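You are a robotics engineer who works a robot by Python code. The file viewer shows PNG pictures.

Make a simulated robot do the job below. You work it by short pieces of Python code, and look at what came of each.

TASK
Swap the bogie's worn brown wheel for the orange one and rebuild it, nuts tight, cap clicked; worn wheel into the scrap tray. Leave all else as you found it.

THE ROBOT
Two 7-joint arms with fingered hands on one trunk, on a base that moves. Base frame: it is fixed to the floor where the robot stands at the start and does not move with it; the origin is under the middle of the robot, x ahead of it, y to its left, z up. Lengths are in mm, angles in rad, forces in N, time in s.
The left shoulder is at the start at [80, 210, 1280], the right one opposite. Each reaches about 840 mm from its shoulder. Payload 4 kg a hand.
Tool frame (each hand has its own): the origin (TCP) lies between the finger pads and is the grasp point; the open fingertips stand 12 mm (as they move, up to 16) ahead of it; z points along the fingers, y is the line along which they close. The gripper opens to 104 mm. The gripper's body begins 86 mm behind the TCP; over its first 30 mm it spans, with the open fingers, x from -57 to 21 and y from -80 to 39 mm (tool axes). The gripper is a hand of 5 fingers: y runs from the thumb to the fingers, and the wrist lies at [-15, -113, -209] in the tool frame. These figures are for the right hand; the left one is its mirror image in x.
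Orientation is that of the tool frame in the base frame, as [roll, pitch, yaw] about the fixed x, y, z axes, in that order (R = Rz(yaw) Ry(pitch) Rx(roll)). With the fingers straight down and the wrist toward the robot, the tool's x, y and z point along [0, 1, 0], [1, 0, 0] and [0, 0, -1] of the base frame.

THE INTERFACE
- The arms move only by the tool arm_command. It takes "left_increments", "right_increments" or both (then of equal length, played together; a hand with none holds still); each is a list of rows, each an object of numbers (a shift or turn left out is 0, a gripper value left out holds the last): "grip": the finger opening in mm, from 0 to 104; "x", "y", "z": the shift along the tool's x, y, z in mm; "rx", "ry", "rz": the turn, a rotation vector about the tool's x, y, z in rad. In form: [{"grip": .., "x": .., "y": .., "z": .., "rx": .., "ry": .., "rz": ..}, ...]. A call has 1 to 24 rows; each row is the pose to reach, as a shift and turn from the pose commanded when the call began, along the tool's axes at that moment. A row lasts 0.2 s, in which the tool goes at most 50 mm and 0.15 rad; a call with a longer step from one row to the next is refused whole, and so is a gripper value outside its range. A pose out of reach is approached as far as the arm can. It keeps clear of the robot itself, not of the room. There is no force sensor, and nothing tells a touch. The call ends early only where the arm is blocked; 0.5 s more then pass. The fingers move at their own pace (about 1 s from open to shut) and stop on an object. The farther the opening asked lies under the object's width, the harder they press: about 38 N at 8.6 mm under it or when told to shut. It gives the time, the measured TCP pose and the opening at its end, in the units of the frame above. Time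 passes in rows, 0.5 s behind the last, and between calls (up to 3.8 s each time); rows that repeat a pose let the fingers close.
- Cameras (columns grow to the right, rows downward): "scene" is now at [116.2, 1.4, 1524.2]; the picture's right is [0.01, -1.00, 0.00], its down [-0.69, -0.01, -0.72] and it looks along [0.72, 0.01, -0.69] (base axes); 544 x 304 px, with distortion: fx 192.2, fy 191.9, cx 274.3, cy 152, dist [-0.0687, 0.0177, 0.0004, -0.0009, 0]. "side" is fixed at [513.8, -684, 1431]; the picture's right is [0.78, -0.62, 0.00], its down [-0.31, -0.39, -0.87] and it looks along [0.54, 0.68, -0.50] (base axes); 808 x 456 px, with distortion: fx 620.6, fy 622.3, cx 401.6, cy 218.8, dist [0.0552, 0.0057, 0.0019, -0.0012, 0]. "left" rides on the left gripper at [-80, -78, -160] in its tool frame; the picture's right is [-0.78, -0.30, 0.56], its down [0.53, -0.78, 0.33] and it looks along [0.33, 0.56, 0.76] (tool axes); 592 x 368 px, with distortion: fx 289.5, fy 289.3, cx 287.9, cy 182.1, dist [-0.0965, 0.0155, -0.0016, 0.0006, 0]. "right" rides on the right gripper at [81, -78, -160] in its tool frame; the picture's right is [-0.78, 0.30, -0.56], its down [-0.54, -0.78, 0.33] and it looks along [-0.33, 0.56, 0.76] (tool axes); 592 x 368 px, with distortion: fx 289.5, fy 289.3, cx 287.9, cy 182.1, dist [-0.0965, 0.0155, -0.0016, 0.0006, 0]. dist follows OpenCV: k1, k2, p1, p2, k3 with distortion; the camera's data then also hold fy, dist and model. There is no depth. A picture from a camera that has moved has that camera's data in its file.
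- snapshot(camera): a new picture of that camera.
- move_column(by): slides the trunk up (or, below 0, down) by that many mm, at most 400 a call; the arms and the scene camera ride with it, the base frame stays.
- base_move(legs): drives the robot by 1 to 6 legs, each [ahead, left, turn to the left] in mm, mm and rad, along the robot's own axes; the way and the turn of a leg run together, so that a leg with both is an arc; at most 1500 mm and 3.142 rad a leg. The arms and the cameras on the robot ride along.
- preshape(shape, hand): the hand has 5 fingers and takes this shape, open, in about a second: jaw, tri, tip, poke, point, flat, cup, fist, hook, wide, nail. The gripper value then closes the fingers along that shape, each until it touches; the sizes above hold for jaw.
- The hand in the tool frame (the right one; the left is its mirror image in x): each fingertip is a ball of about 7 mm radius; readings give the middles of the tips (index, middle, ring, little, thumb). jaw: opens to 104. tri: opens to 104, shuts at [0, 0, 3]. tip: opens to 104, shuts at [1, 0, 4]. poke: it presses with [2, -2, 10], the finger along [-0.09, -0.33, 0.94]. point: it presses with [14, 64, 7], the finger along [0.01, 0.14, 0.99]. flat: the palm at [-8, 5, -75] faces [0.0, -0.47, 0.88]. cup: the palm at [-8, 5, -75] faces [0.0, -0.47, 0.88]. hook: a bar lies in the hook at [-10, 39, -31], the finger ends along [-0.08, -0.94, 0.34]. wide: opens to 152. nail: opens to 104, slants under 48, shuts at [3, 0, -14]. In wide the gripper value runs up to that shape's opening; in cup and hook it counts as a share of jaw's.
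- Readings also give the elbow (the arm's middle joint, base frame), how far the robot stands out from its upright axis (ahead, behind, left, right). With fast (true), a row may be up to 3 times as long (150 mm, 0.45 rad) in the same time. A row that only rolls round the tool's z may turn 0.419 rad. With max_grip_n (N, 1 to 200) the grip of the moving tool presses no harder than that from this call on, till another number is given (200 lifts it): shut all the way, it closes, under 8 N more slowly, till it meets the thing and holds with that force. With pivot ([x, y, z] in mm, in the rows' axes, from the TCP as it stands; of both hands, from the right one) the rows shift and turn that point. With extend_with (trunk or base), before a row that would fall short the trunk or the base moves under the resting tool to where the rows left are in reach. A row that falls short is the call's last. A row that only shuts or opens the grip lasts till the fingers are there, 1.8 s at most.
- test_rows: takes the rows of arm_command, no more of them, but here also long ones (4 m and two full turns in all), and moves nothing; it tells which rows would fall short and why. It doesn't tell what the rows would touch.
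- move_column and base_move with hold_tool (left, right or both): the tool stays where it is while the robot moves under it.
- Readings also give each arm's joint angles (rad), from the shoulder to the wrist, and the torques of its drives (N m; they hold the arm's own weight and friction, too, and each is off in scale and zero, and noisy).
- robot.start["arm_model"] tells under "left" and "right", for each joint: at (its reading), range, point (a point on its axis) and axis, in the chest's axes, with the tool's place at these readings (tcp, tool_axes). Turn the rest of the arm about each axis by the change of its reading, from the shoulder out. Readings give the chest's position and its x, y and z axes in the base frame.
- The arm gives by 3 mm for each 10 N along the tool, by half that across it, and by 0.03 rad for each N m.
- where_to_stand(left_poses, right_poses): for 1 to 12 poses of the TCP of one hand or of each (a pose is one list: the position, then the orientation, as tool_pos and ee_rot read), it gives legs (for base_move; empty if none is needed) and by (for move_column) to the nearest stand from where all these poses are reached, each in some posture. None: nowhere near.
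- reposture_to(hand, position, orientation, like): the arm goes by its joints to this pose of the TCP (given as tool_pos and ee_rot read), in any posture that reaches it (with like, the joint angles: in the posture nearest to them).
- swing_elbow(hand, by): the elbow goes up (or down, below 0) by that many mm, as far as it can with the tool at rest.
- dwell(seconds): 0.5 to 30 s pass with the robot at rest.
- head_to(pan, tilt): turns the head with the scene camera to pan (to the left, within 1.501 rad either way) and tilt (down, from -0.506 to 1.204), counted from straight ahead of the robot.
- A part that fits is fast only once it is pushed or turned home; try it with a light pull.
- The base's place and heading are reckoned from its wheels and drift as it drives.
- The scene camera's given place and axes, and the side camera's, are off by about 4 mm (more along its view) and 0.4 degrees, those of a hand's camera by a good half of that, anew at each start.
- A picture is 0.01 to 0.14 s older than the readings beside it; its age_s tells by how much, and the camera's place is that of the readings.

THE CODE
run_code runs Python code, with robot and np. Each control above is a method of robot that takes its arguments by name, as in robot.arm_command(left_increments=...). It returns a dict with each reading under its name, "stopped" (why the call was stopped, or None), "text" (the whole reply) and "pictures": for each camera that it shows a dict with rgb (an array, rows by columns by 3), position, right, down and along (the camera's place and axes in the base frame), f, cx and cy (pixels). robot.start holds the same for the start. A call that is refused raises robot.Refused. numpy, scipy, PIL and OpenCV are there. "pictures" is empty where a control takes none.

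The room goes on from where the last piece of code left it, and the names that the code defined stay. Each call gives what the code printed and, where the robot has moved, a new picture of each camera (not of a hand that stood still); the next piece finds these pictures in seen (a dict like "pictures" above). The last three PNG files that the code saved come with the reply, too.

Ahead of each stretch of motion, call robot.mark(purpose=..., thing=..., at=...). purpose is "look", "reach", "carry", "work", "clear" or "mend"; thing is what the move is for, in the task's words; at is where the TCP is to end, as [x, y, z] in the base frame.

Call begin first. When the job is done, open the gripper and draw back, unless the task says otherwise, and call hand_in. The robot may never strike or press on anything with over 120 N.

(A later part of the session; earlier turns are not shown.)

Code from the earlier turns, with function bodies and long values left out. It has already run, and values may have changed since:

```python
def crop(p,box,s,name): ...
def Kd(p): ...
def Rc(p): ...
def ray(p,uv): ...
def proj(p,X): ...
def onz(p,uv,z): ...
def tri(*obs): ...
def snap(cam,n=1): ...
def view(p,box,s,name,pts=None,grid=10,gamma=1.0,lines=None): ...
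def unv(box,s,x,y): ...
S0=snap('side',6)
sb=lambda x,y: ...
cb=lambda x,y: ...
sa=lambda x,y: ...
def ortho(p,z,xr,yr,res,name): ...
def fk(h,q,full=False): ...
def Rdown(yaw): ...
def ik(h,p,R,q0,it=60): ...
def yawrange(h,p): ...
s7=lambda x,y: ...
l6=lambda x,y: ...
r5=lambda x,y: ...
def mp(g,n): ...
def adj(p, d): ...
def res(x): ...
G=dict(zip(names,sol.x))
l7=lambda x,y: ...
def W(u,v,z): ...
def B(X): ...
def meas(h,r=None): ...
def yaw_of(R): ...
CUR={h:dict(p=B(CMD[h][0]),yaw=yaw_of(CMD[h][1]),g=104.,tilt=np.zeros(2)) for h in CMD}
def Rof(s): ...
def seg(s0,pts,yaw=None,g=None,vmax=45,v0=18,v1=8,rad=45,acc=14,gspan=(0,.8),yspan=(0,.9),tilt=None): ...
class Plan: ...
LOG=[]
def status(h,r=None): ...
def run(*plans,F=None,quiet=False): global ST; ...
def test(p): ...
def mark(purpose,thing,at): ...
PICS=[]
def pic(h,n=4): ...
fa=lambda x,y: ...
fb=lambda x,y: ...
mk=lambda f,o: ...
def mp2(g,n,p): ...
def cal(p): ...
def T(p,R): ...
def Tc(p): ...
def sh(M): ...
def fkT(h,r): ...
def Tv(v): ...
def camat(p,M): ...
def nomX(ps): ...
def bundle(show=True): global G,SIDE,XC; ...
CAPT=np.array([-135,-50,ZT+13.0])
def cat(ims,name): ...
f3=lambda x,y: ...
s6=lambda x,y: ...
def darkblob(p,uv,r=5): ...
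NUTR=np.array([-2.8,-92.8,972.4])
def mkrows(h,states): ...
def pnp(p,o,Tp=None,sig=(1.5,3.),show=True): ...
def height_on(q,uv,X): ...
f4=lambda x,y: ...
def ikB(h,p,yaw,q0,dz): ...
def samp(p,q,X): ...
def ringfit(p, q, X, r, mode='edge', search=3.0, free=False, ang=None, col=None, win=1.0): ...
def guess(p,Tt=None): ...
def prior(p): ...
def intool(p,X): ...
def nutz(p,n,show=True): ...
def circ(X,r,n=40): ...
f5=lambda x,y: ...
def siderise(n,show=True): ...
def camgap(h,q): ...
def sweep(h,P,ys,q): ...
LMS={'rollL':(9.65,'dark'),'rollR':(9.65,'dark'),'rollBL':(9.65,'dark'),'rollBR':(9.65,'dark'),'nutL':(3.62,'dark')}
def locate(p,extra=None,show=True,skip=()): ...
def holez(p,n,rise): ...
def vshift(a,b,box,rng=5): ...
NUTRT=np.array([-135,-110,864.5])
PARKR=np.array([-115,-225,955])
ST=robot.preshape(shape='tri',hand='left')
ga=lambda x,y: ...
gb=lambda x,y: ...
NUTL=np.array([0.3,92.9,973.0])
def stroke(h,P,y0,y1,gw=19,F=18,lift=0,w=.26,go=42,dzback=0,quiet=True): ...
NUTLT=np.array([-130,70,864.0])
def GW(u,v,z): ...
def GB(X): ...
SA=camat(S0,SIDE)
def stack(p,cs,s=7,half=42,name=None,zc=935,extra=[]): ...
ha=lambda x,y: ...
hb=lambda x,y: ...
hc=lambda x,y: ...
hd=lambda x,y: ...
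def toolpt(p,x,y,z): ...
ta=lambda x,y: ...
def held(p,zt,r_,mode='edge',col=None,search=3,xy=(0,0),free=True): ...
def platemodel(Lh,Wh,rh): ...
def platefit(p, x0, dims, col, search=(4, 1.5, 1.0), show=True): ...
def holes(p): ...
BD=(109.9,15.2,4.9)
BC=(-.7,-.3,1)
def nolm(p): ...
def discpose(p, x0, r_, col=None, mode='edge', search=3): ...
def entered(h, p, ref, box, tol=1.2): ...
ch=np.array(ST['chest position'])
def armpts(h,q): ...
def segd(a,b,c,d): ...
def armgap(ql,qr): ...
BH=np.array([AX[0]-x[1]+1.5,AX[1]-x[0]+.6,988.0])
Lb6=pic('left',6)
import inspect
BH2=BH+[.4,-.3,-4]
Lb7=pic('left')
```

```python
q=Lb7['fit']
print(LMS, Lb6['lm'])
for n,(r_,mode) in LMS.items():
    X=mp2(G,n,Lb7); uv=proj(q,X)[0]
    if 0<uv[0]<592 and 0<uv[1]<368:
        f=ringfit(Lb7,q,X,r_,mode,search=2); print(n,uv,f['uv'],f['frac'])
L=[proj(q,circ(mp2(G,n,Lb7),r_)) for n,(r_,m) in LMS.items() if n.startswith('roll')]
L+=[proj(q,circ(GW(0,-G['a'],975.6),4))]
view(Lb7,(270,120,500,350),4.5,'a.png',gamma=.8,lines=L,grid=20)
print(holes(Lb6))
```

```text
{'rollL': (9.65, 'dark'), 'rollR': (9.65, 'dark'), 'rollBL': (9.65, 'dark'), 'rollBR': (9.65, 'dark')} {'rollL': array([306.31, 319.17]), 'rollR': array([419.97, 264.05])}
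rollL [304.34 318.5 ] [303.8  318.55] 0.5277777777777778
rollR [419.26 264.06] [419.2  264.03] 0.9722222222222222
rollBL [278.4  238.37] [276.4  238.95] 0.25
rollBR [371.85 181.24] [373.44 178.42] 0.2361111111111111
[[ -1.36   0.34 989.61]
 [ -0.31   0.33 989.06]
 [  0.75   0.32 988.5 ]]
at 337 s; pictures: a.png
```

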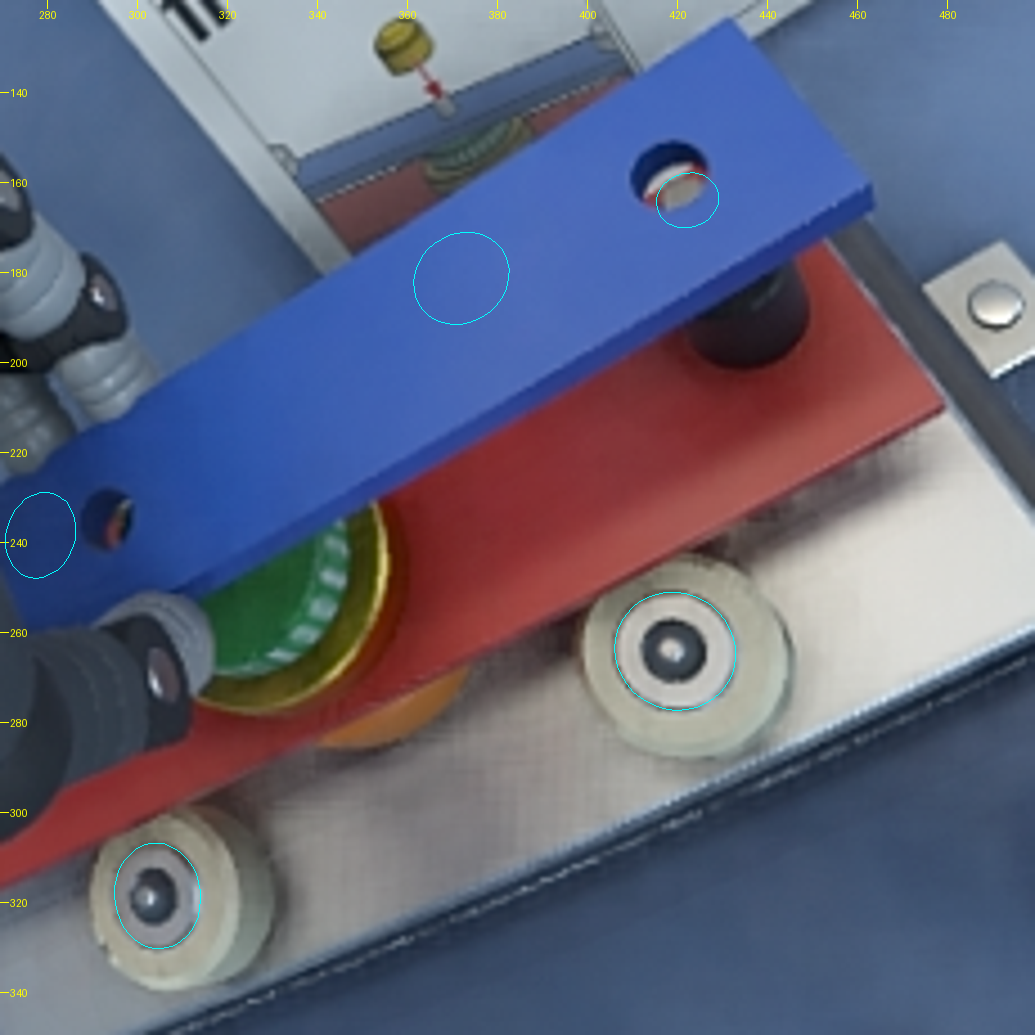

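```python
f=ringfit(Lb7,q,mp2(G,'rollL',Lb7),9.75,'out',search=1.5,col=(.5,.5,-.6)); print(f['uv'],f['frac'])
f2=ringfit(Lb7,q,mp2(G,'rollL',Lb7),9.65,'dark',search=2)
pnp(Lb7,{'rollR':Lb7['lm']['rollR'],'rollL':(f['uv']+f2['uv'])/2},prior(Lb7),sig=(1.,1.8),show=True); print(holes(Lb7)); print(BD)
```

```text
[304.55 318.7 ] 0.3611111111111111
pnp tool at [ -3.65   1.51 984.52] res px {'rollR': [0.0, 0.1], 'rollL': [0.0, -0.0]}
[[ -0.59   0.66 986.24]
 [ -0.4    0.65 985.62]
 [ -0.21   0.65 985.01]]
(109.9, 15.2, 4.9)
at 337 s; pictures: none, as the robot has not moved
```

```python
BH3=BH2+[.8,-.65,0]
run(Plan('left').to(BH3+[0,0,-1],vmax=2,v0=2,v1=2,acc=.5).to(BH3+[0,0,-16],vmax=3,v0=2,v1=3,acc=.5))
Lb8=pic('left'); locate(Lb8); platefit(Lb8,Lb7['pl'],BD,BC); print(holes(Lb8))
Sb8=pic('side')
cat([view(Lb8,(180,100,500,350),2.5,None,gamma=.8,grid=0),view(Sb8,(270,160,430,290),4.8,None,gamma=.7,grid=0)],'a.png')
```

```text
left at [ -2.46   0.44 968.8 ] err [-2.13  0.07  0.8 ] yaw 0.004 roterr mrad [-2.01  2.59 -0.8 ] w 26.0 t 339.2
   tips [[-9.4, 19.1, 4.1], [8.9, 19.2, 3.9], [24.5, -3.9, -65.9], [36.9, -6.1, -71.0], [-1.0, -20.3, 3.0]] 
   q [-0.569, 0.393, -0.079, 1.429, -0.36, -1.306, 0.665] tq [-0.25, 11.4, -0.02, 6.44, -0.62, 0.82, 0.12] chest z 1370.1
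pnp tool at [ -1.83   0.9  967.79] res px {'rollL': [0.2, -0.0], 'rollR': [-0.2, 0.1]}
plate in tool [-0.14 -0.47 -1.06] rot mrad [26.65 -1.11  5.94] {'hC': (21, -0.05), 'back': (39, 0.01), 'right': (17, 0.02), 'hL': (9, -0.07), 'left': (7, 0.06), 'front': (48, 0.02), 'hR': (19, 0.03)}
[[  1.04  -0.07 969.12]
 [  1.02  -0.07 968.85]
 [  1.01  -0.07 968.58]]
at 339 s; pictures: scene, left, side, a.png
```

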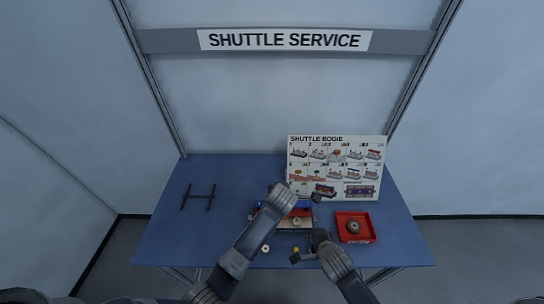

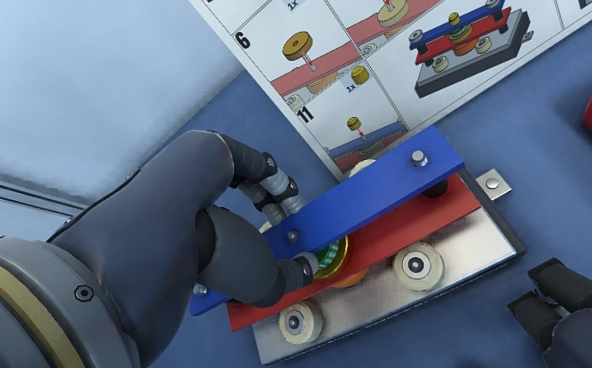

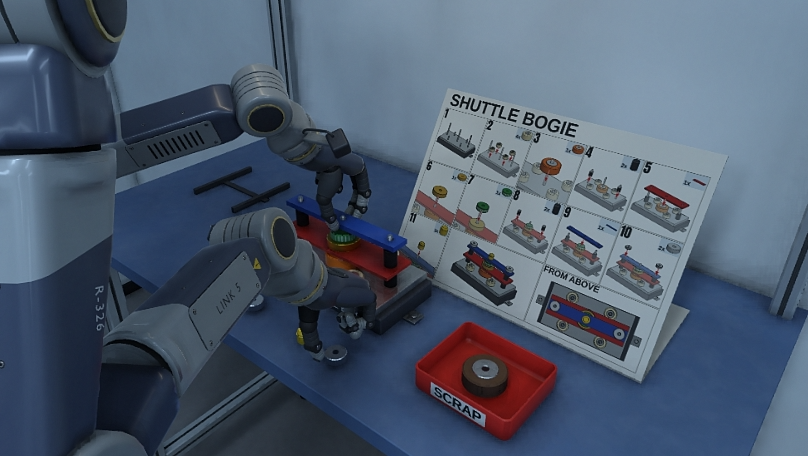

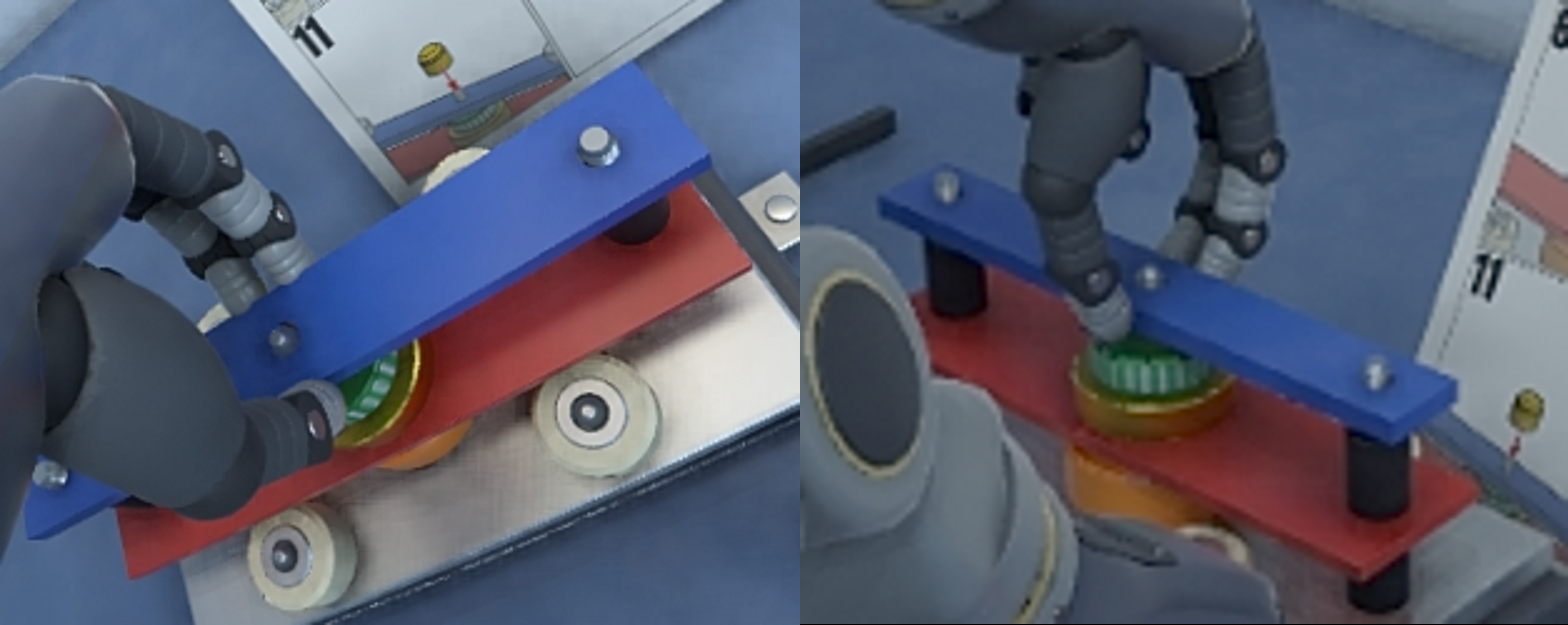

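```python
BS=np.array([BH3[0]-.6,BH3[1],960.5])
run(Plan('left').to(BS,vmax=3,v0=3,v1=2,acc=.5))
Lb9=pic('left'); locate(Lb9); platefit(Lb9,Lb8['pl'],BD,BC); print(holes(Lb9))
```

```text
left at [ -1.98  -0.17 962.1 ] err [-1.05 -0.55  1.6 ] yaw 0.004 roterr mrad [-2.01  1.59 -0.8 ] w 25.9 t 340.4
   tips [[-9.4, 19.1, 4.1], [8.9, 19.2, 3.9], [24.5, -3.9, -65.9], [36.9, -6.1, -71.0], [-1.2, -20.8, 3.3]] 
   q [-0.569, 0.382, -0.08, 1.422, -0.365, -1.286, 0.674] tq [-0.18, 8.43, -0.3, 5.43, -0.33, 0.42, 0.09] chest z 1370.1
pnp tool at [ -2.78   0.91 961.86] res px {'rollL': [0.1, 0.1], 'rollR': [-0.1, -0.0]}
plate in tool [-0.3  -0.83 -0.85] rot mrad [25.64 14.02  5.43] {'hC': (15, 0.05), 'back': (40, 0.01), 'right': (19, -0.01), 'hL': (5, -0.28), 'left': (6, -0.02), 'front': (49, 0.0), 'hR': (16, 0.0)}
[[ -0.25  -0.21 961.51]
 [ -0.28  -0.22 962.7 ]
 [ -0.32  -0.22 963.9 ]]
at 340 s; pictures: scene, left, side
```

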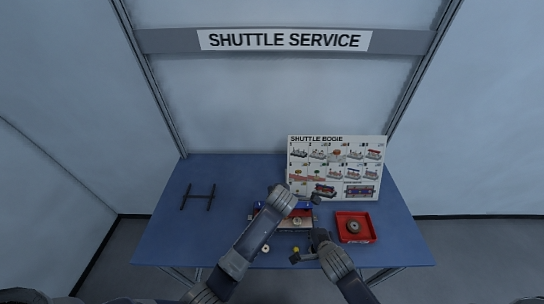

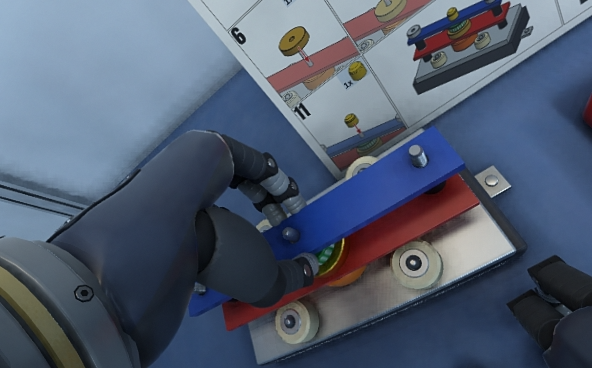

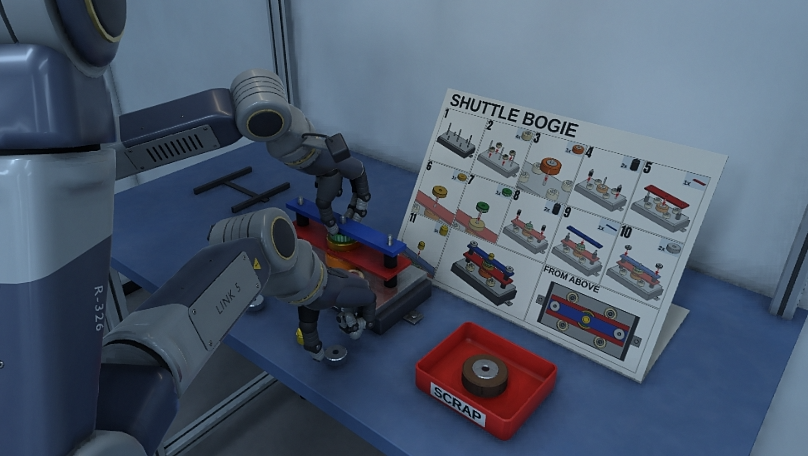

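```python
mark('clear','blue plate',(-115,215,955))
run(Plan('left').grip(48))
Lb10=pic('left'); locate(Lb10); platefit(Lb10,Lb9['pl']*[1,1,1,0,0,1],BD,BC); print(holes(Lb10))
Sb10=pic('side')
cat([view(S0,(270,170,430,300),4.8,None,gamma=.7,grid=0),view(Sb10,(270,170,430,300),4.8,None,gamma=.7,grid=0)],'a.png')
print([(i,p['hand'],None if p['tool'] is None else B(p['tool'][0]).round()) for i,p in enumerate(PICS)][:45])
```

```text
left at [ -3.97   1.49 960.9 ] err [-3.04  1.12  0.4 ] yaw 0.004 roterr mrad [-2.01  2.59 -0.8 ] w 47.6 t 341.9
   tips [[-8.9, 31.1, 3.2], [9.4, 31.2, 4.2], [24.9, -5.5, -56.8], [37.3, -8.1, -63.5], [-0.3, -32.0, 2.7]] 
   q [-0.569, 0.382, -0.08, 1.421, -0.363, -1.286, 0.674] tq [0.1, 10.59, 0.03, 6.12, -0.53, 0.64, 0.0] chest z 1370.1
pnp tool at [ -3.46   0.97 961.38] res px {'rollR': [0.0, -0.0]}
plate in tool [-0.28 -0.59 -1.09] rot mrad [30.66 -1.03  8.7 ] {'hC': (16, 0.02), 'back': (45, 0.01), 'right': (19, -0.0), 'hL': (7, -0.02), 'left': (7, -0.03), 'front': (52, 0.0), 'hR': (15, 0.13)}
[[ -0.99  -0.15 962.74]
 [ -0.72  -0.15 962.47]
 [ -0.45  -0.15 962.2 ]]
[(0, 'right', array([  -2.,   -2., 1008.])), (1, 'side', None), (2, 'right', array([ -2.,  -1., 973.])), (3, 'side', None), (4, 'right', array([  -1.,   -1., 1005.])), (5, 'side', None), (6, 'right', array([-134.,  -51.,  862.])), (7, 'side', None), (8, 'right', array([-134.,  -51.,  863.])), (9, 'right', array([  -1.,  -92., 1001.])), (10, 'side', None), (11, 'right', array([ -3., -92., 974.])), (12, 'right', array([ -9., -83., 973.])), (13, 'side', None), (14, 'left', array([ -75.,  267., 1064.])), (15, 'right', array([ -5., -91., 997.])), (16, 'side', None), (17, 'right', array([ -4., -91., 998.])), (18, 'right', array([ -1., -92., 976.])), (19, 'side', None), (20, 'right', array([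 -1., -92., 978.])), (21, 'side', None), (22, 'side', None), (23, 'right', array([ -2., -91., 980.])), (24, 'side', None), (25, 'scene', None), (26, 'right', array([ -3., -93., 978.])), (27, 'side', None), (28, 'right', array([ -2., -92., 979.])), (29, 'side', None), (30, 'right', array([ -4., -93., 982.])), (31, 'side', None), (32, 'side', None), (33, 'side', None), (34, 'side', None), (35, 'right', array([ -3., -93., 983.])), (36, 'right', array([ -4., -93., 990.])), (37, 'side', None), (38, 'right', array([-136., -109.,  865.])), (39, 'side', None), (40, 'right', array([-136., -109.,  865.])), (41, 'side', None), (42, 'left', array([ -7.,  92., 999.])), (43, 'left', array([ -1.,  96., 974.])), (44, 'left', array([ -3.,  91., 974.]))]
at 342 s; pictures: scene, left, side, a.png
```

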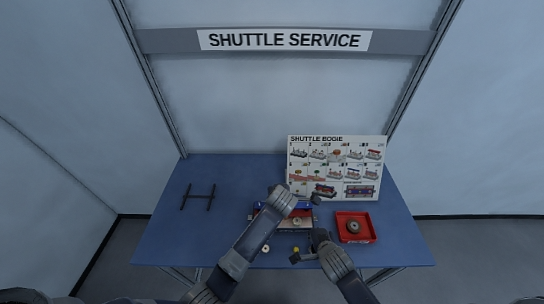

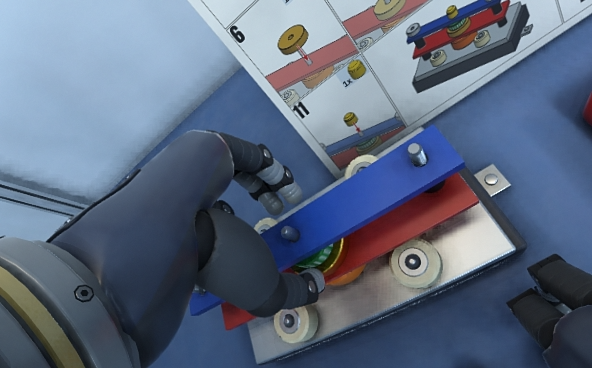

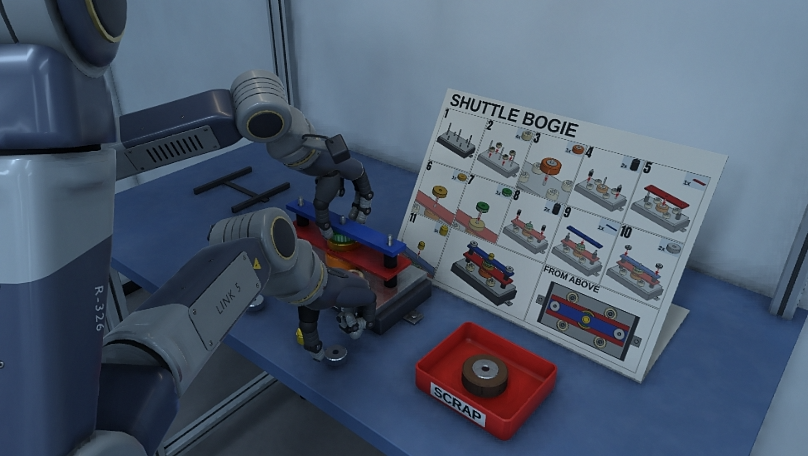

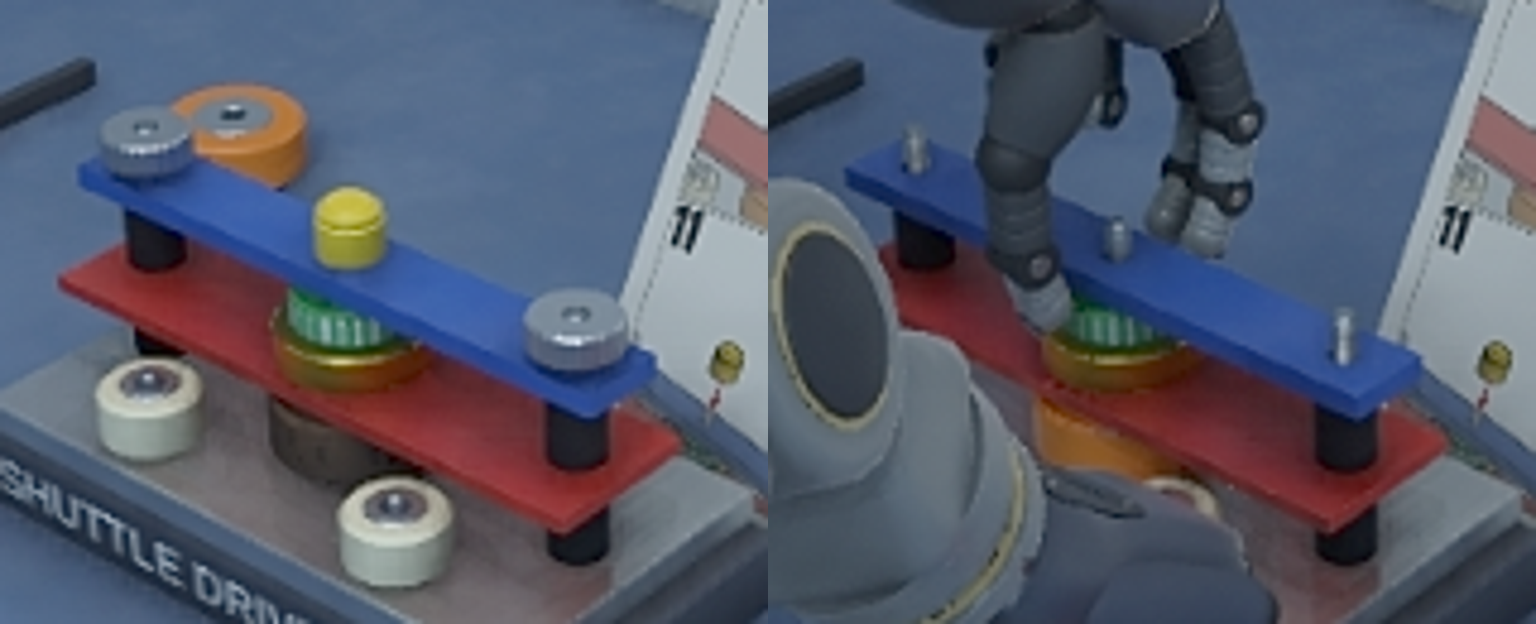

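```python
Rq0=nolm(pic('right'))
print(PICS[40]['tips'],PICS[38]['tips'], LOG[-1][0])
for i in (38,40):
    p=nolm(PICS[i]); print(i,end=' '); held(p,0,14.15)
f=held(Rq0,18.5,14.15); print(B(f['c']))
print('--- nut in tool while on the post')
for i in (11,18,20,23,26,28,30,35,36):
    p=PICS[i]; locate(p,show=False); print(i,'tool',GB(p['Tt'][:3,3]),'post in tool',intool(p,mp(G,'nutR')))
cat([view(Rq0,(225,170,345,290),6,None,gamma=.8,grid=0,pts=f['pts']),view(PICS[38],(225,170,345,290),6,None,gamma=.8,grid=0)],'a.png')
```

```text
[[  8.   28.5   4.2]
 [ -9.4  29.3   3.1]
 [-24.8  -7.6 -56.7]
 [-36.   -8.6 -62.4]
 [ -0.1 -30.2   2.6]] [[  9.2  17.6   4. ]
 [ -9.4  16.1   2.1]
 [-24.5  -4.2 -65.2]
 [-37.3  -5.6 -70. ]
 [  1.7 -20.1   3.2]] left
38 held centre: tool [1.9  0.24 0.  ] bogie [-132.33 -108.53  865.46] r 14.06 frac 0.46
40 held centre: tool [ 2.85 -1.98 -0.  ] bogie [-134.67 -107.61  865.15] r 14.68 frac 0.54
held centre: tool [ 1.01 -1.72 18.5 ] bogie [-134.78 -108.15  865.29] r 14.76 frac 0.78
[-138.28 -107.09  865.29]
--- nut in tool while on the post
11 tool [ -0.6  -93.36 973.24] post in tool [ 0.69 -1.28 -2.4 ]
18 tool [  0.96 -93.08 975.59] post in tool [ 0.81  1.17 -0.04]
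20 tool [  1.33 -93.1  978.44] post in tool [1.12 1.29 2.8 ]
23 tool [  1.34 -91.81 978.26] post in tool [1.39 0.02 2.61]
26 tool [ -0.21 -93.39 978.08] post in tool [0.43 1.31 2.43]
28 tool [  0.37 -93.15 978.8 ] post in tool [0.86 0.82 3.16]
30 tool [  0.11 -93.5  980.26] post in tool [0.76 1.26 4.62]
35 tool [ -0.02 -93.12 982.23] post in tool [0.56 0.93 6.59]
36 tool [ -1.53 -92.85 989.69] post in tool [-0.95  1.38 14.06]
at 342 s; pictures: a.png
```

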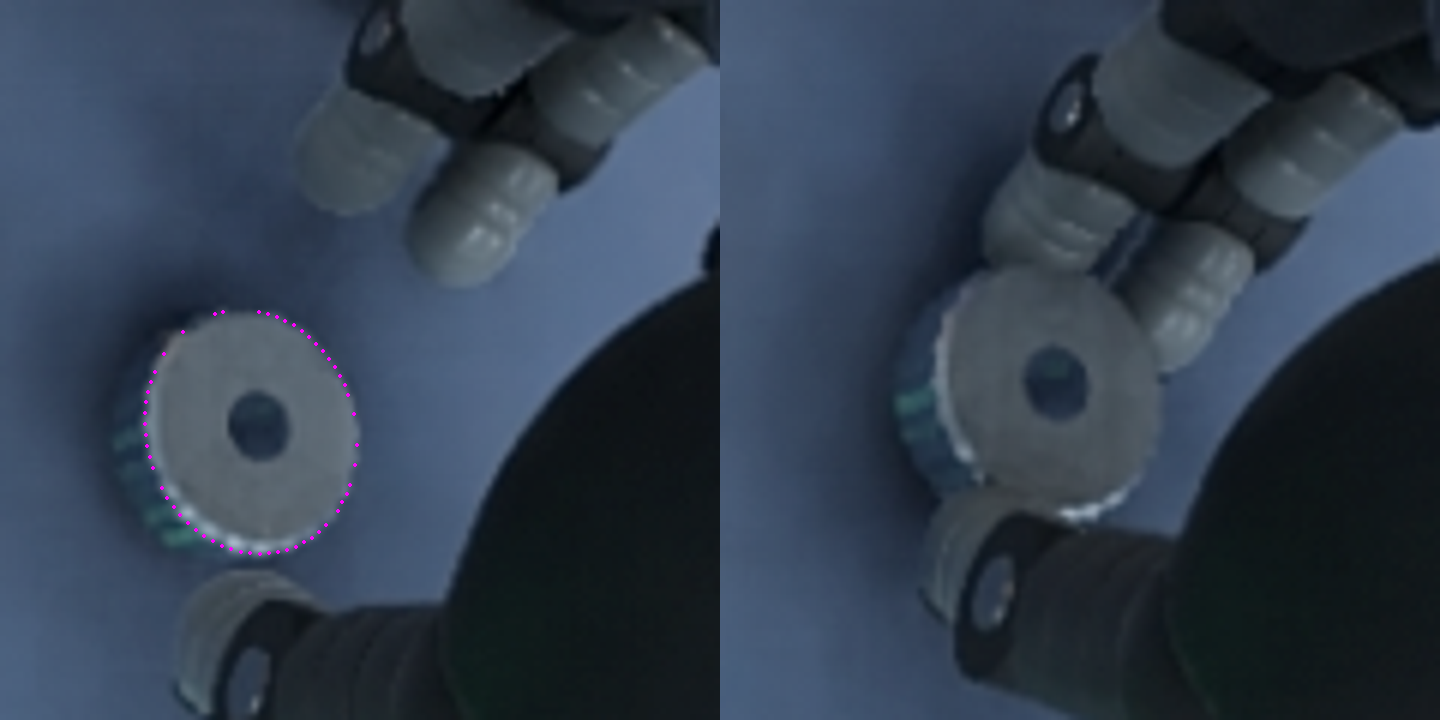

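```python
def nuthole(p,zt,xy=(0,0),search=4):
    f=ringfit(p,p['fit'],toolpt(p,xy[0],xy[1],zt),3.9,'out',search=search,free=True); print('hole: tool',intool(p,f['c']),'B',B(f['c']),'bogie',GB(f['c']),'r %.2f frac %.2f'%(f['r'],f['frac'])); return f
for zt in (18,19.5,21): nuthole(Rq0,zt)
for zt in (-1,0.5,2): nuthole(PICS[40],zt)
nuthole(PICS[38],0.5)
print(Rq0['Tt'][:3,3],B(Rq0['Tt'][:3,3]))
print(ST['right_joint angles'],ST['left_joint angles'])
```

```text
hole: tool [ 0.84 -1.25 18.  ] B [-137.81 -107.26  865.79] bogie [-134.31 -108.32  865.79] r 4.27 frac 1.00
hole: tool [ 0.17 -0.6  19.5 ] B [-137.16 -107.95  864.29] bogie [-133.66 -109.01  864.29] r 4.30 frac 1.00
hole: tool [-0.51  0.06 21.  ] B [-136.51 -108.63  862.79] bogie [-133.   -109.69  862.79] r 4.34 frac 1.00
hole: tool [ 3.15 -1.85 -1.  ] B [-138.04 -106.25  866.15] bogie [-134.54 -107.31  866.15] r 4.22 frac 1.00
hole: tool [ 2.41 -1.12  0.5 ] B [-137.31 -106.98  864.65] bogie [-133.81 -108.04  864.65] r 4.26 frac 1.00
hole: tool [ 1.68 -0.4   2.  ] B [-136.59 -107.71  863.15] bogie [-133.08 -108.77  863.15] r 4.30 frac 1.00
hole: tool [1.58 0.39 0.5 ] B [-135.69 -107.8   864.96] bogie [-132.19 -108.86  864.96] r 4.31 frac 1.00
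[ 839.64 -128.41  883.79] [-136.55 -108.04  883.79]
[-0.803, -0.356, 0.333, 1.836, -0.239, -0.939, 0.6] [-0.569, 0.382, -0.08, 1.421, -0.363, -1.286, 0.674]
at 342 s; pictures: none, as the robot has not moved
```

```python
ql=np.array(ST['left_joint angles']); qr=np.array(ST['right_joint angles'])
print(ch, ST['chest position'])
print([ (i,B(p['tool'][0]).round(1)) for i,p in enumerate(PICS) if p['hand']=='left' and B(p['tool'][0])[0]<-120 and B(p['tool'][0])[2]<880][:6])
q=ql
for P,y in (((0,0,1005),0),((-60,70,1000),-.4),((-132,70,950),-.8),((-132,70,890),-.8)):
    q,ok=ikB('left',P,y,q,0); print(P,y,ok,q.round(2),armgap(q,qr),camgap('left',q))
qlh=q; q=qr
for P,y in (((-135,-109,862),0),((-135,-109,950),0),((-70,-100,1005),0),((-3,-92,985),0),((-3,-92,975),.6),((-3,-92,975),1.1),((-3,-92,975),0),((-3,-92,975),-.8),((-3,-92,975),-1.3),((-3,-92,975),-1.7)):
    q,ok=ikB('right',P,y,q,0); print(P,y,ok,armgap(qlh,q))
```

```text
[ 451.8  -68.8 1370.4] [450.8, -69.6, 1370.1]
[(49, array([-131.5,   70.2,  864.6])), (50, array([-130.6,   69.1,  864.2])), (60, array([-132.3,  128.1,  873. ])), (61, array([-131.6,  128. ,  874.1])), (65, array([-120.5,  194.7,  863.1])), (66, array([-120.5,  194.9,  863.1]))]
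(0, 0, 1005) 0 True [-0.57  0.44 -0.08  1.49 -0.35 -1.4   0.62] [(163, 'fore', 'cam'), (174, 'hand', 'cam'), (190, 'cam', 'hand')] (93.5, -63.9)
(-60, 70, 1000) -0.4 True [-0.38  0.14 -0.03  1.85 -0.   -1.34  0.01] [(137, 'cam', 'cam'), (169, 'hand', 'cam'), (183, 'cam', 'fore')] (112.4, -13.8)
(-132, 70, 950) -0.8 True [-0.34 -0.1  -0.    1.9   0.28 -1.21 -0.47] [(119, 'cam', 'cam'), (141, 'hand', 'cam'), (184, 'hand', 'hand')] (111.4, 20.2)
(-132, 70, 890) -0.8 True [-0.34 -0.14 -0.    1.72  0.31 -1.01 -0.54] [(100, 'cam', 'cam'), (157, 'hand', 'cam'), (177, 'hand', 'hand')] (112.8, 10.2)
(-135, -109, 862) 0 True [(107, 'cam', 'cam'), (153, 'hand', 'cam'), (181, 'hand', 'hand')]
(-135, -109, 950) 0 True [(119, 'cam', 'cam'), (181, 'hand', 'cam'), (189, 'hand', 'hand')]
(-70, -100, 1005) 0 True [(174, 'cam', 'cam'), (197, 'hand', 'cam'), (199, 'fore', 'cam')]
(-3, -92, 985) 0 True [(205, 'cam', 'cam'), (206, 'hand', 'cam'), (207, 'cam', 'fore')]
(-3, -92, 975) 0.6 True [(209, 'cam', 'cam'), (223, 'cam', 'fore'), (224, 'hand', 'hand')]
(-3, -92, 975) 1.1 True [(214, 'cam', 'fore'), (214, 'cam', 'upper'), (224, 'hand', 'hand')]
(-3, -92, 975) 0 True [(201, 'cam', 'cam'), (201, 'hand', 'cam'), (205, 'cam', 'fore')]
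(-3, -92, 975) -0.8 True [(151, 'cam', 'fore'), (205, 'cam', 'upper'), (209, 'hand', 'fore')]
(-3, -92, 975) -1.3 True [(131, 'cam', 'fore'), (161, 'cam', 'upper'), (183, 'hand', 'fore')]
(-3, -92, 975) -1.7 True [(134, 'cam', 'fore'), (145, 'cam', 'upper'), (179, 'fore', 'fore')]
at 342 s; pictures: none, as the robot has not moved
```

```python
q,ok=ikB('left',(-131,70,890),-1.0,qlh,0)
gaps=[armgap(q,np.array(l[2]['right_joint angles']))[0] for l in LOG if l[0]=='right' and np.linalg.norm(l[1]['p']-NUTR)<12]
print(sorted(gaps)[:3])
assert min(gaps)[0]>115
mark('reach','nuts',(-135.6,-109,862.3))
LWAIT=np.array([-130.,70,888])
a=Plan('left').to(BS+[0,0,50],(-131,72,1000),LWAIT,yaw=-1.0,g=44,rad=40,v0=12,v1=10,gspan=(.3,.8),yspan=(.15,.75))
RPICK=np.array([-135.6,-109,862.3])
b=Plan('right').wait(len(a.rows)-5).to(RPICK,vmax=8,v0=6,v1=3,acc=2).wait(1).grip(19)
print(len(a.rows),len(b.rows))
run(a,b,F=10)
Rq1=nolm(pic('right')); f=nuthole(Rq1,-1)
Lq0=nolm(pic('left')); f2=nuthole(Lq0,24)
cat([view(Rq1,(225,170,345,290),6,None,gamma=.8,grid=0,pts=f['pts']),view(Lq0,(240,170,360,290),6,None,gamma=.8,grid=0,pts=f2['pts'])],'a.png')
```

```text
[(149, 'cam', 'fore'), (157, 'cam', 'fore'), (157, 'cam', 'fore')]
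12 13
left at [-131.91   70.8   888.1 ] err [-1.91  0.8   0.1 ] yaw -1.0 roterr mrad [-3.56 -1.11  4.21] w 44.9 t 345.8
   tips [[-9.0, 29.2, 3.7], [9.2, 28.5, 3.7], [24.7, -6.8, -54.6], [35.1, -9.5, -61.4], [-0.1, -31.3, 2.4]] 
   q [-0.309, -0.096, 0.042, 1.682, 0.466, -1.112, -0.824] tq [-0.1, 3.93, -0.09, 6.5, 0.56, 0.54, 0.06] chest z 1370.1
right at [-136.54 -108.23  862.5 ] err [-0.94  0.77  0.2 ] yaw 0.0 roterr mrad [-4.   0.6 -3.8] w 26.3 t 345.8
   tips [[8.2, 19.5, 3.1], [-7.0, 17.7, 3.4], [-25.3, -7.4, -60.3], [-36.0, -7.0, -65.1], [1.1, -18.1, 1.6]] 
   q [-0.831, -0.36, 0.344, 1.765, -0.26, -0.874, 0.646] tq [-0.34, 0.6, 0.62, 6.46, -0.47, 0.77, 0.06] chest z 1370.1
hole: tool [ 0.8   2.03 -1.01] B [-134.66 -108.14  863.07] bogie [-131.15 -109.2   863.07] r 4.32 frac 1.00
hole: tool [-1.36  2.85 24.01] B [-131.87   67.26  864.56] bogie [-128.66   66.21  864.56] r 4.34 frac 0.99
at 346 s; pictures: scene, right, left, side, a.png
```

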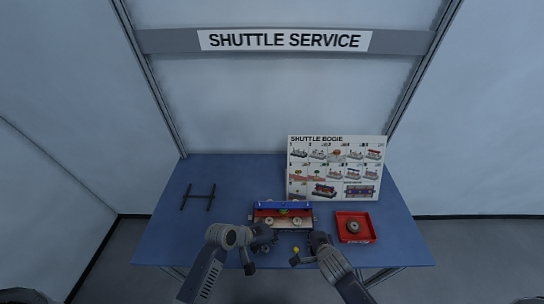

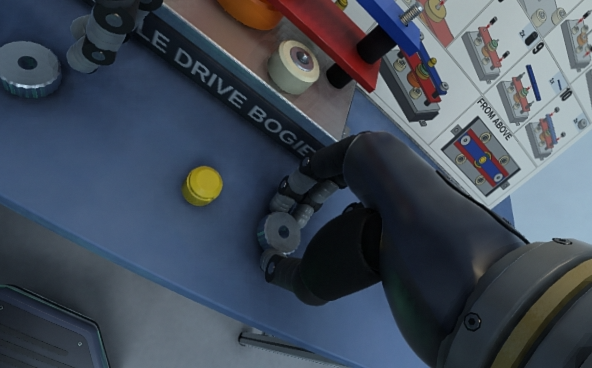

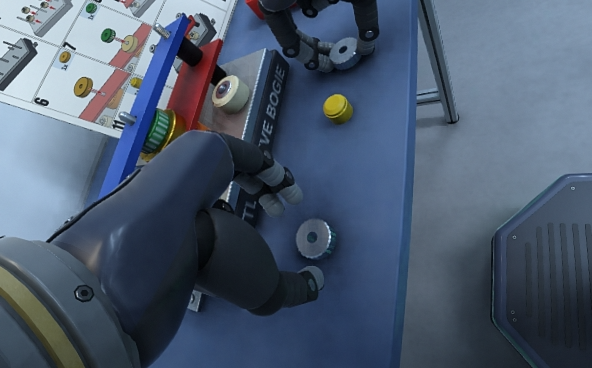

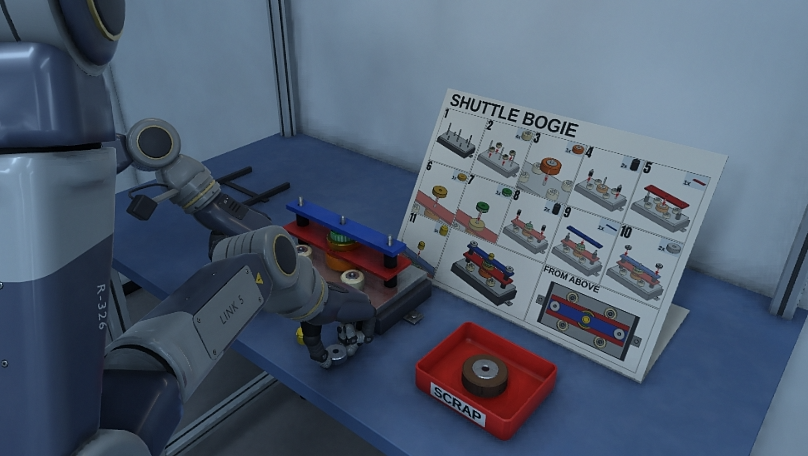

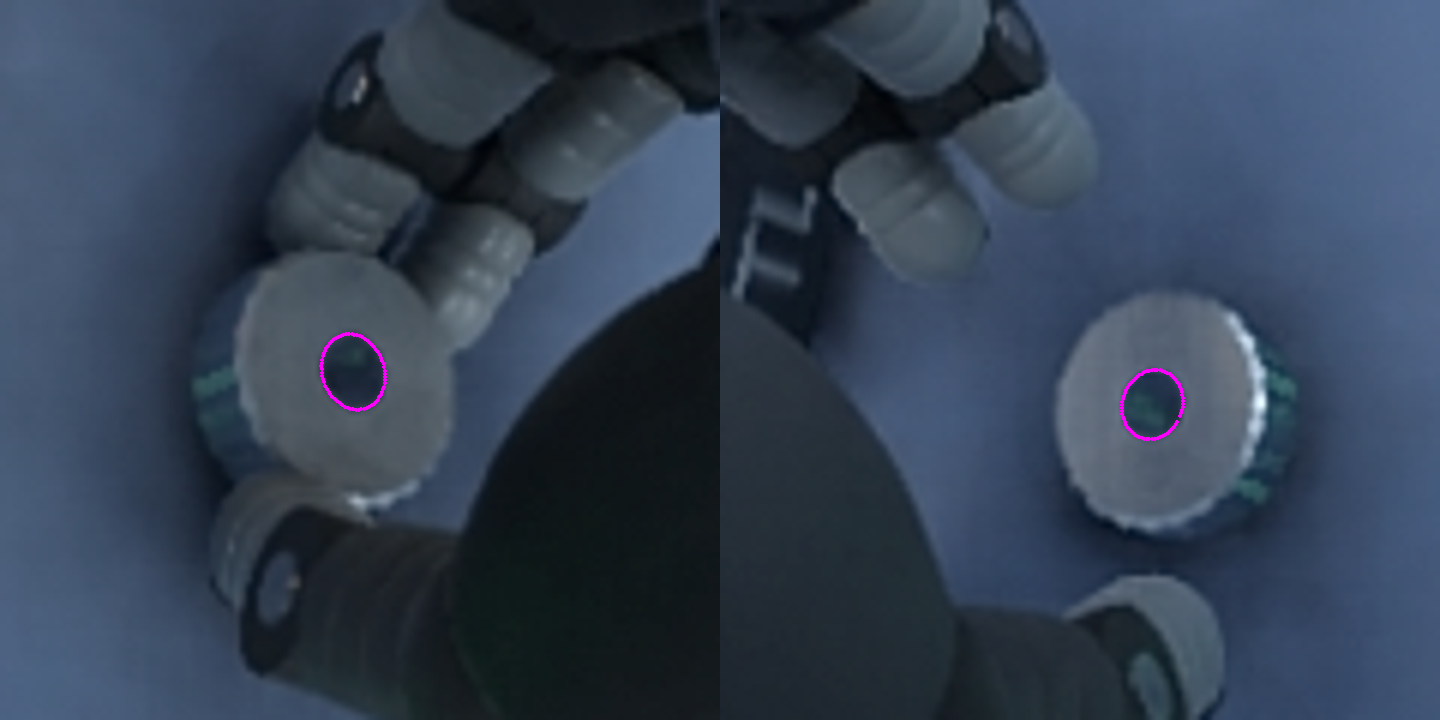

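```python
mark('carry','nuts',(-3.6,-93.9,980))
NH=np.array([-3.6,-93.7,991.])
run(Plan('right').to(RPICK+[0,0,150],NH+[-6,0,18],NH,rad=(70,12),v0=12,v1=4,acc=10).wait(1))
Rq2=pic('right'); locate(Rq2); f=nuthole(Rq2,-2); Sq2=pic('side')
print('post in tool',intool(Rq2,mp(G,'nutR')))
cat([view(Rq2,(225,170,345,290),6,None,gamma=.8,grid=0,pts=f['pts']),view(Sq2,(355,195,425,265),10,None,gamma=.7,grid=10,lines=[proj(SA,circ(mp(G,'nutR'),4))])],'a.png')
```

```text
right at [ -5.17 -93.6  992.1 ] err [-1.57  0.1   1.1 ] yaw 0.0 roterr mrad [-8.   0.6 -1.8] w 25.4 t 348.2
   tips [[8.9, 19.9, 4.2], [-7.0, 17.7, 3.4], [-24.7, -4.3, -65.3], [-37.0, -4.7, -70.9], [1.1, -18.1, 1.6]] 
   q [-0.681, 0.237, 0.522, 1.738, -0.206, -1.3, 0.113] tq [-0.63, 6.52, -0.85, 6.25, -0.07, 1.03, 0.06] chest z 1370.1
pnp tool at [ -6.15 -93.01 991.93] res px {'rollL': [-0.1, 0.2], 'rollR': [-0.1, 0.1], 'rollBL': [0.2, -0.2]}
hole: tool [ 1.47  1.53 -2.01] B [ -4.61 -91.53 993.93] bogie [ -1.13 -92.36 993.93] r 4.28 frac 1.00
post in tool [ 1.92  2.68 16.27]
at 348 s; pictures: scene, right, side, a.png
```

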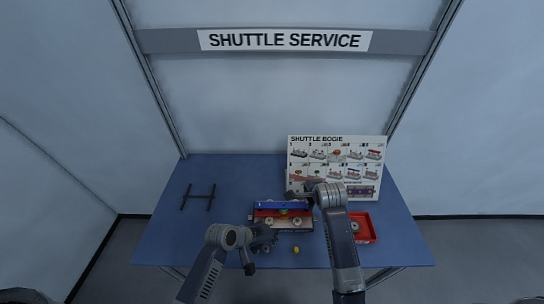

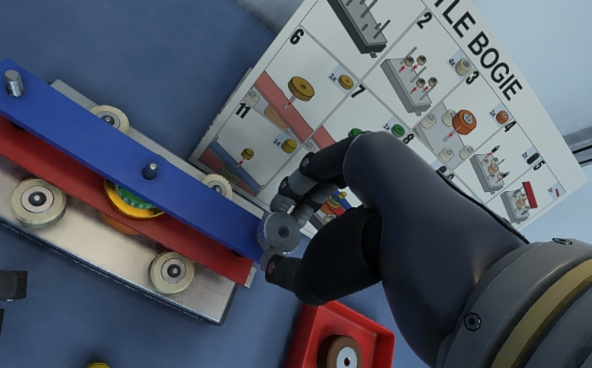

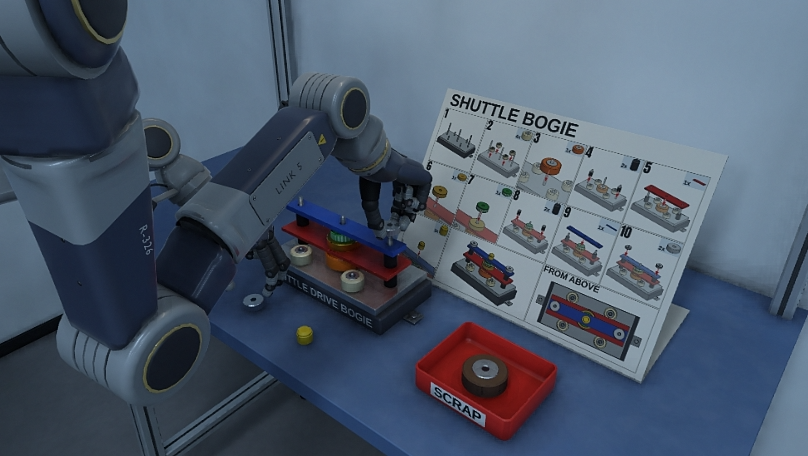

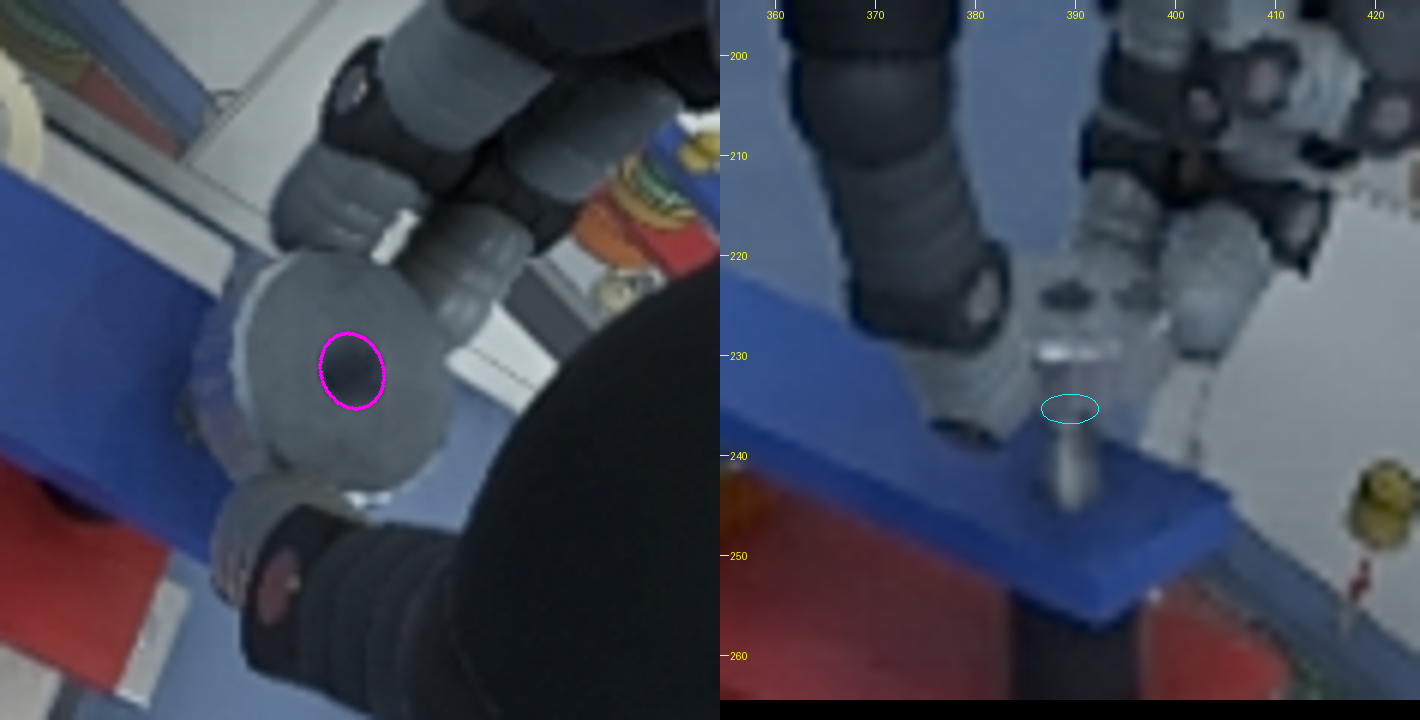

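```python
fs=ringfit(Sq2,SA,f['c'],4.1,'out',search=3); print(fs['uv'],fs['frac'])
X=tri([Rq2['fit'],SA],[f['uv'],fs['uv']]) if 'uvs' in inspect.signature(tri).parameters else None
print(X)
```

```text
[389.27 224.32] 0.5972222222222222
None
at 348 s; pictures: none, as the robot has not moved
```

```python
X,e=tri((Rq2['fit'],f['uv']),(SA,fs['uv'])); print(GB(X)-[0,-G['a'],0],e,intool(Rq2,X))
print(GB(mp(G,'nutR')),GB(mp2(G,'nutR',Rq2)))
# same for reference pictures with the nut still on the post
for i,j,rise in ((26,27,4.5),(28,29,5),(30,31,6),(36,37,14)):
    p=PICS[i]; s=PICS[j]; r_=holez(p,'nutR',rise); ff=ringfit(p,p['fit'],mp(G,'nutR')+[0,0,r_],4.2,'out',search=2); g_=ringfit(s,SA,ff['c'],4.1,'out',search=3)
    X_,e_=tri((p['fit'],ff['uv']),(SA,g_['uv'])); print(i,GB(X_)-[0,-G['a'],0],e_,g_['frac'],intool(p,X_))
print([ (l[1]['p'].round(1),round(float(l[1]['yaw']),2),l[1]['g']) for l in LOG if l[0]=='right' and np.linalg.norm(l[1]['p']-NUTR)<22])
```

```text
[ -0.99  -0.39 994.09] [0.22, 0.22] [ 1.41  1.68 -2.18]
[  0.   -92.03 975.64] [  0.   -92.03 975.64]
hole top rise 4.07 side res px [0.32 0.9 ] frac 0.43 nut top in tool [ 0.42  1.3  -1.63]
26 [  1.24   0.32 978.52] [0.52, 0.52] 0.25 [-0.53  2.16 -0.45]
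hole top rise 4.17 side res px [0.31 0.86] frac 0.42 nut top in tool [ 0.83  0.84 -1.01]
28 [  0.13  -0.11 980.53] [0.64, 0.64] 0.2916666666666667 [ 0.67  0.8  -1.73]
hole top rise 5.06 side res px [0.12 0.33] frac 0.46 nut top in tool [ 0.75  1.27 -0.44]
30 [  1.65   0.36 978.42] [0.43, 0.43] 0.4027777777777778 [-0.55  2.33  1.83]
hole top rise 11.21 side res px [0.48 1.36] frac 0.43 nut top in tool [-0.98  1.41  2.85]
36 [ -1.36   1.29 986.65] [0.63, 0.63] 0.19444444444444445 [0.82 1.95 3.04]
[(array([ -2.8, -92.8, 972.4]), -1.5, 0), (array([ -2.8, -92.8, 972.4]), 2.3, 0), (array([ -2.8, -92.8, 976.9]), 1.7, np.float64(19.0)), (array([ -3.1, -92.5, 974.4]), -1.4, np.float64(42.0)), (array([ -3.1, -92.5, 978.4]), 1.75, np.float64(19.0)), (array([ -3.4, -92.5, 974.8]), -1.4, np.float64(42.0)), (array([ -3.4, -92.5, 978.8]), 1.75, np.float64(19.0)), (array([ -3.3, -92.5, 975.4]), -1.7, np.float64(42.0)), (array([ -3.3, -92.5, 979.4]), 1.1, np.float64(19.0)), (array([ -3.3, -92.5, 976.1]), -1.7, np.float64(42.0)), (array([ -3.3, -92.5, 980.1]), 1.1, np.float64(19.0)), (array([ -3.3, -92.5, 985.1]), 1.1, np.float64(19.0)), (array([ -3.5, -92.5, 976.8]), -1.7, np.float64(42.0)), (array([ -3.5, -92.5, 980.8]), 1.1, np.float64(19.0)), (array([ -3.5, -92.5, 977.5]), -1.7, np.float64(42.0)), (array([ -3.5, -92.5, 981.5]), 1.1, np.float64(19.0)), (array([ -3.5, -92.5, 987.5]), 1.1, np.float64(19.0)), (array([ -3. , -91.9, 985. ]), 0.0, np.float64(10.0)), (array([ -3.6, -93.7, 991. ]), 0.0, np.float64(19.0))]
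at 348 s; pictures: none, as the robot has not moved
```

```python
def nutpos(h,n,zt=-2,side=True,name='a.png'):
    p=pic(h); locate(p); f=ringfit(p,p['fit'],toolpt(p,0,1,zt),4.2,'out',search=3.5,free=True); X0=mp(G,n)
    print('hole (tool z %.1f): off'%zt,GB(f['c'])-GB(X0),'tool',intool(p,f['c']),'r %.2f frac %.2f'%(f['r'],f['frac']))
    s=pic('side'); g=ringfit(s,SA,f['c'],4.1,'out',search=3); X,e=tri((p['fit'],f['uv']),(SA,g['uv'])); print('with side: off',GB(X)-GB(X0),e,'frac %.2f'%g['frac'],'tool',intool(p,X))
    z,e=height_on(p['fit'],f['uv'],X0); print('if on the axis: rise %.2f'%(z-G['zn']),e,'post top in tool',intool(p,X0))
    c=proj(SA,X0)[0].astype(int)
    cat([view(p,(225,170,345,290) if h=='right' else (235,170,355,290),6,None,gamma=.8,grid=0,pts=f['pts'][::3]),view(s,(c[0]-35,c[1]-38,c[0]+35,c[1]+34),10,None,gamma=.7,grid=10,lines=[proj(SA,circ(X0,4))])],name)
    p['f']=f; return p,s
NH2=NH+[1.1,.4,-2.3]
run(Plan('right').to(NH2,vmax=2,v0=2,v1=2,acc=.5))
Rq3,Sq3=nutpos('right','nutR',-2.15)
```

```text
right at [ -3.61 -93.53 990.4 ] err [-1.11 -0.23  1.7 ] yaw 0.0 roterr mrad [-6.    0.61 -4.8 ] w 25.4 t 349.0
   tips [[8.9, 19.9, 4.2], [-7.0, 17.7, 3.4], [-24.6, -3.4, -65.2], [-37.0, -4.7, -70.9], [1.9, -17.7, 2.0]] 
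   q [-0.679, 0.241, 0.522, 1.728, -0.206, -1.292, 0.112] tq [-0.51, 6.69, -1.02, 6.09, -0.14, 1.02, 0.04] chest z 1370.6
pnp tool at [ -3.75 -92.78 990.1 ] res px {'rollL': [-0.2, 0.2], 'rollR': [-0.1, -0.0], 'rollBL': [0.2, -0.2]}
hole (tool z -2.1): off [ 0.8   0.28 16.61] tool [ 1.85  1.06 -2.16] r 4.23 frac 0.99
with side: off [ 0.88  0.26 16.78] [0.16, 0.16] frac 0.46 tool [ 1.83  1.14 -2.33]
if on the axis: rise 17.12 [0.38 1.08] post top in tool [ 1.64  0.27 14.45]
at 349 s; pictures: scene, side, a.png
```

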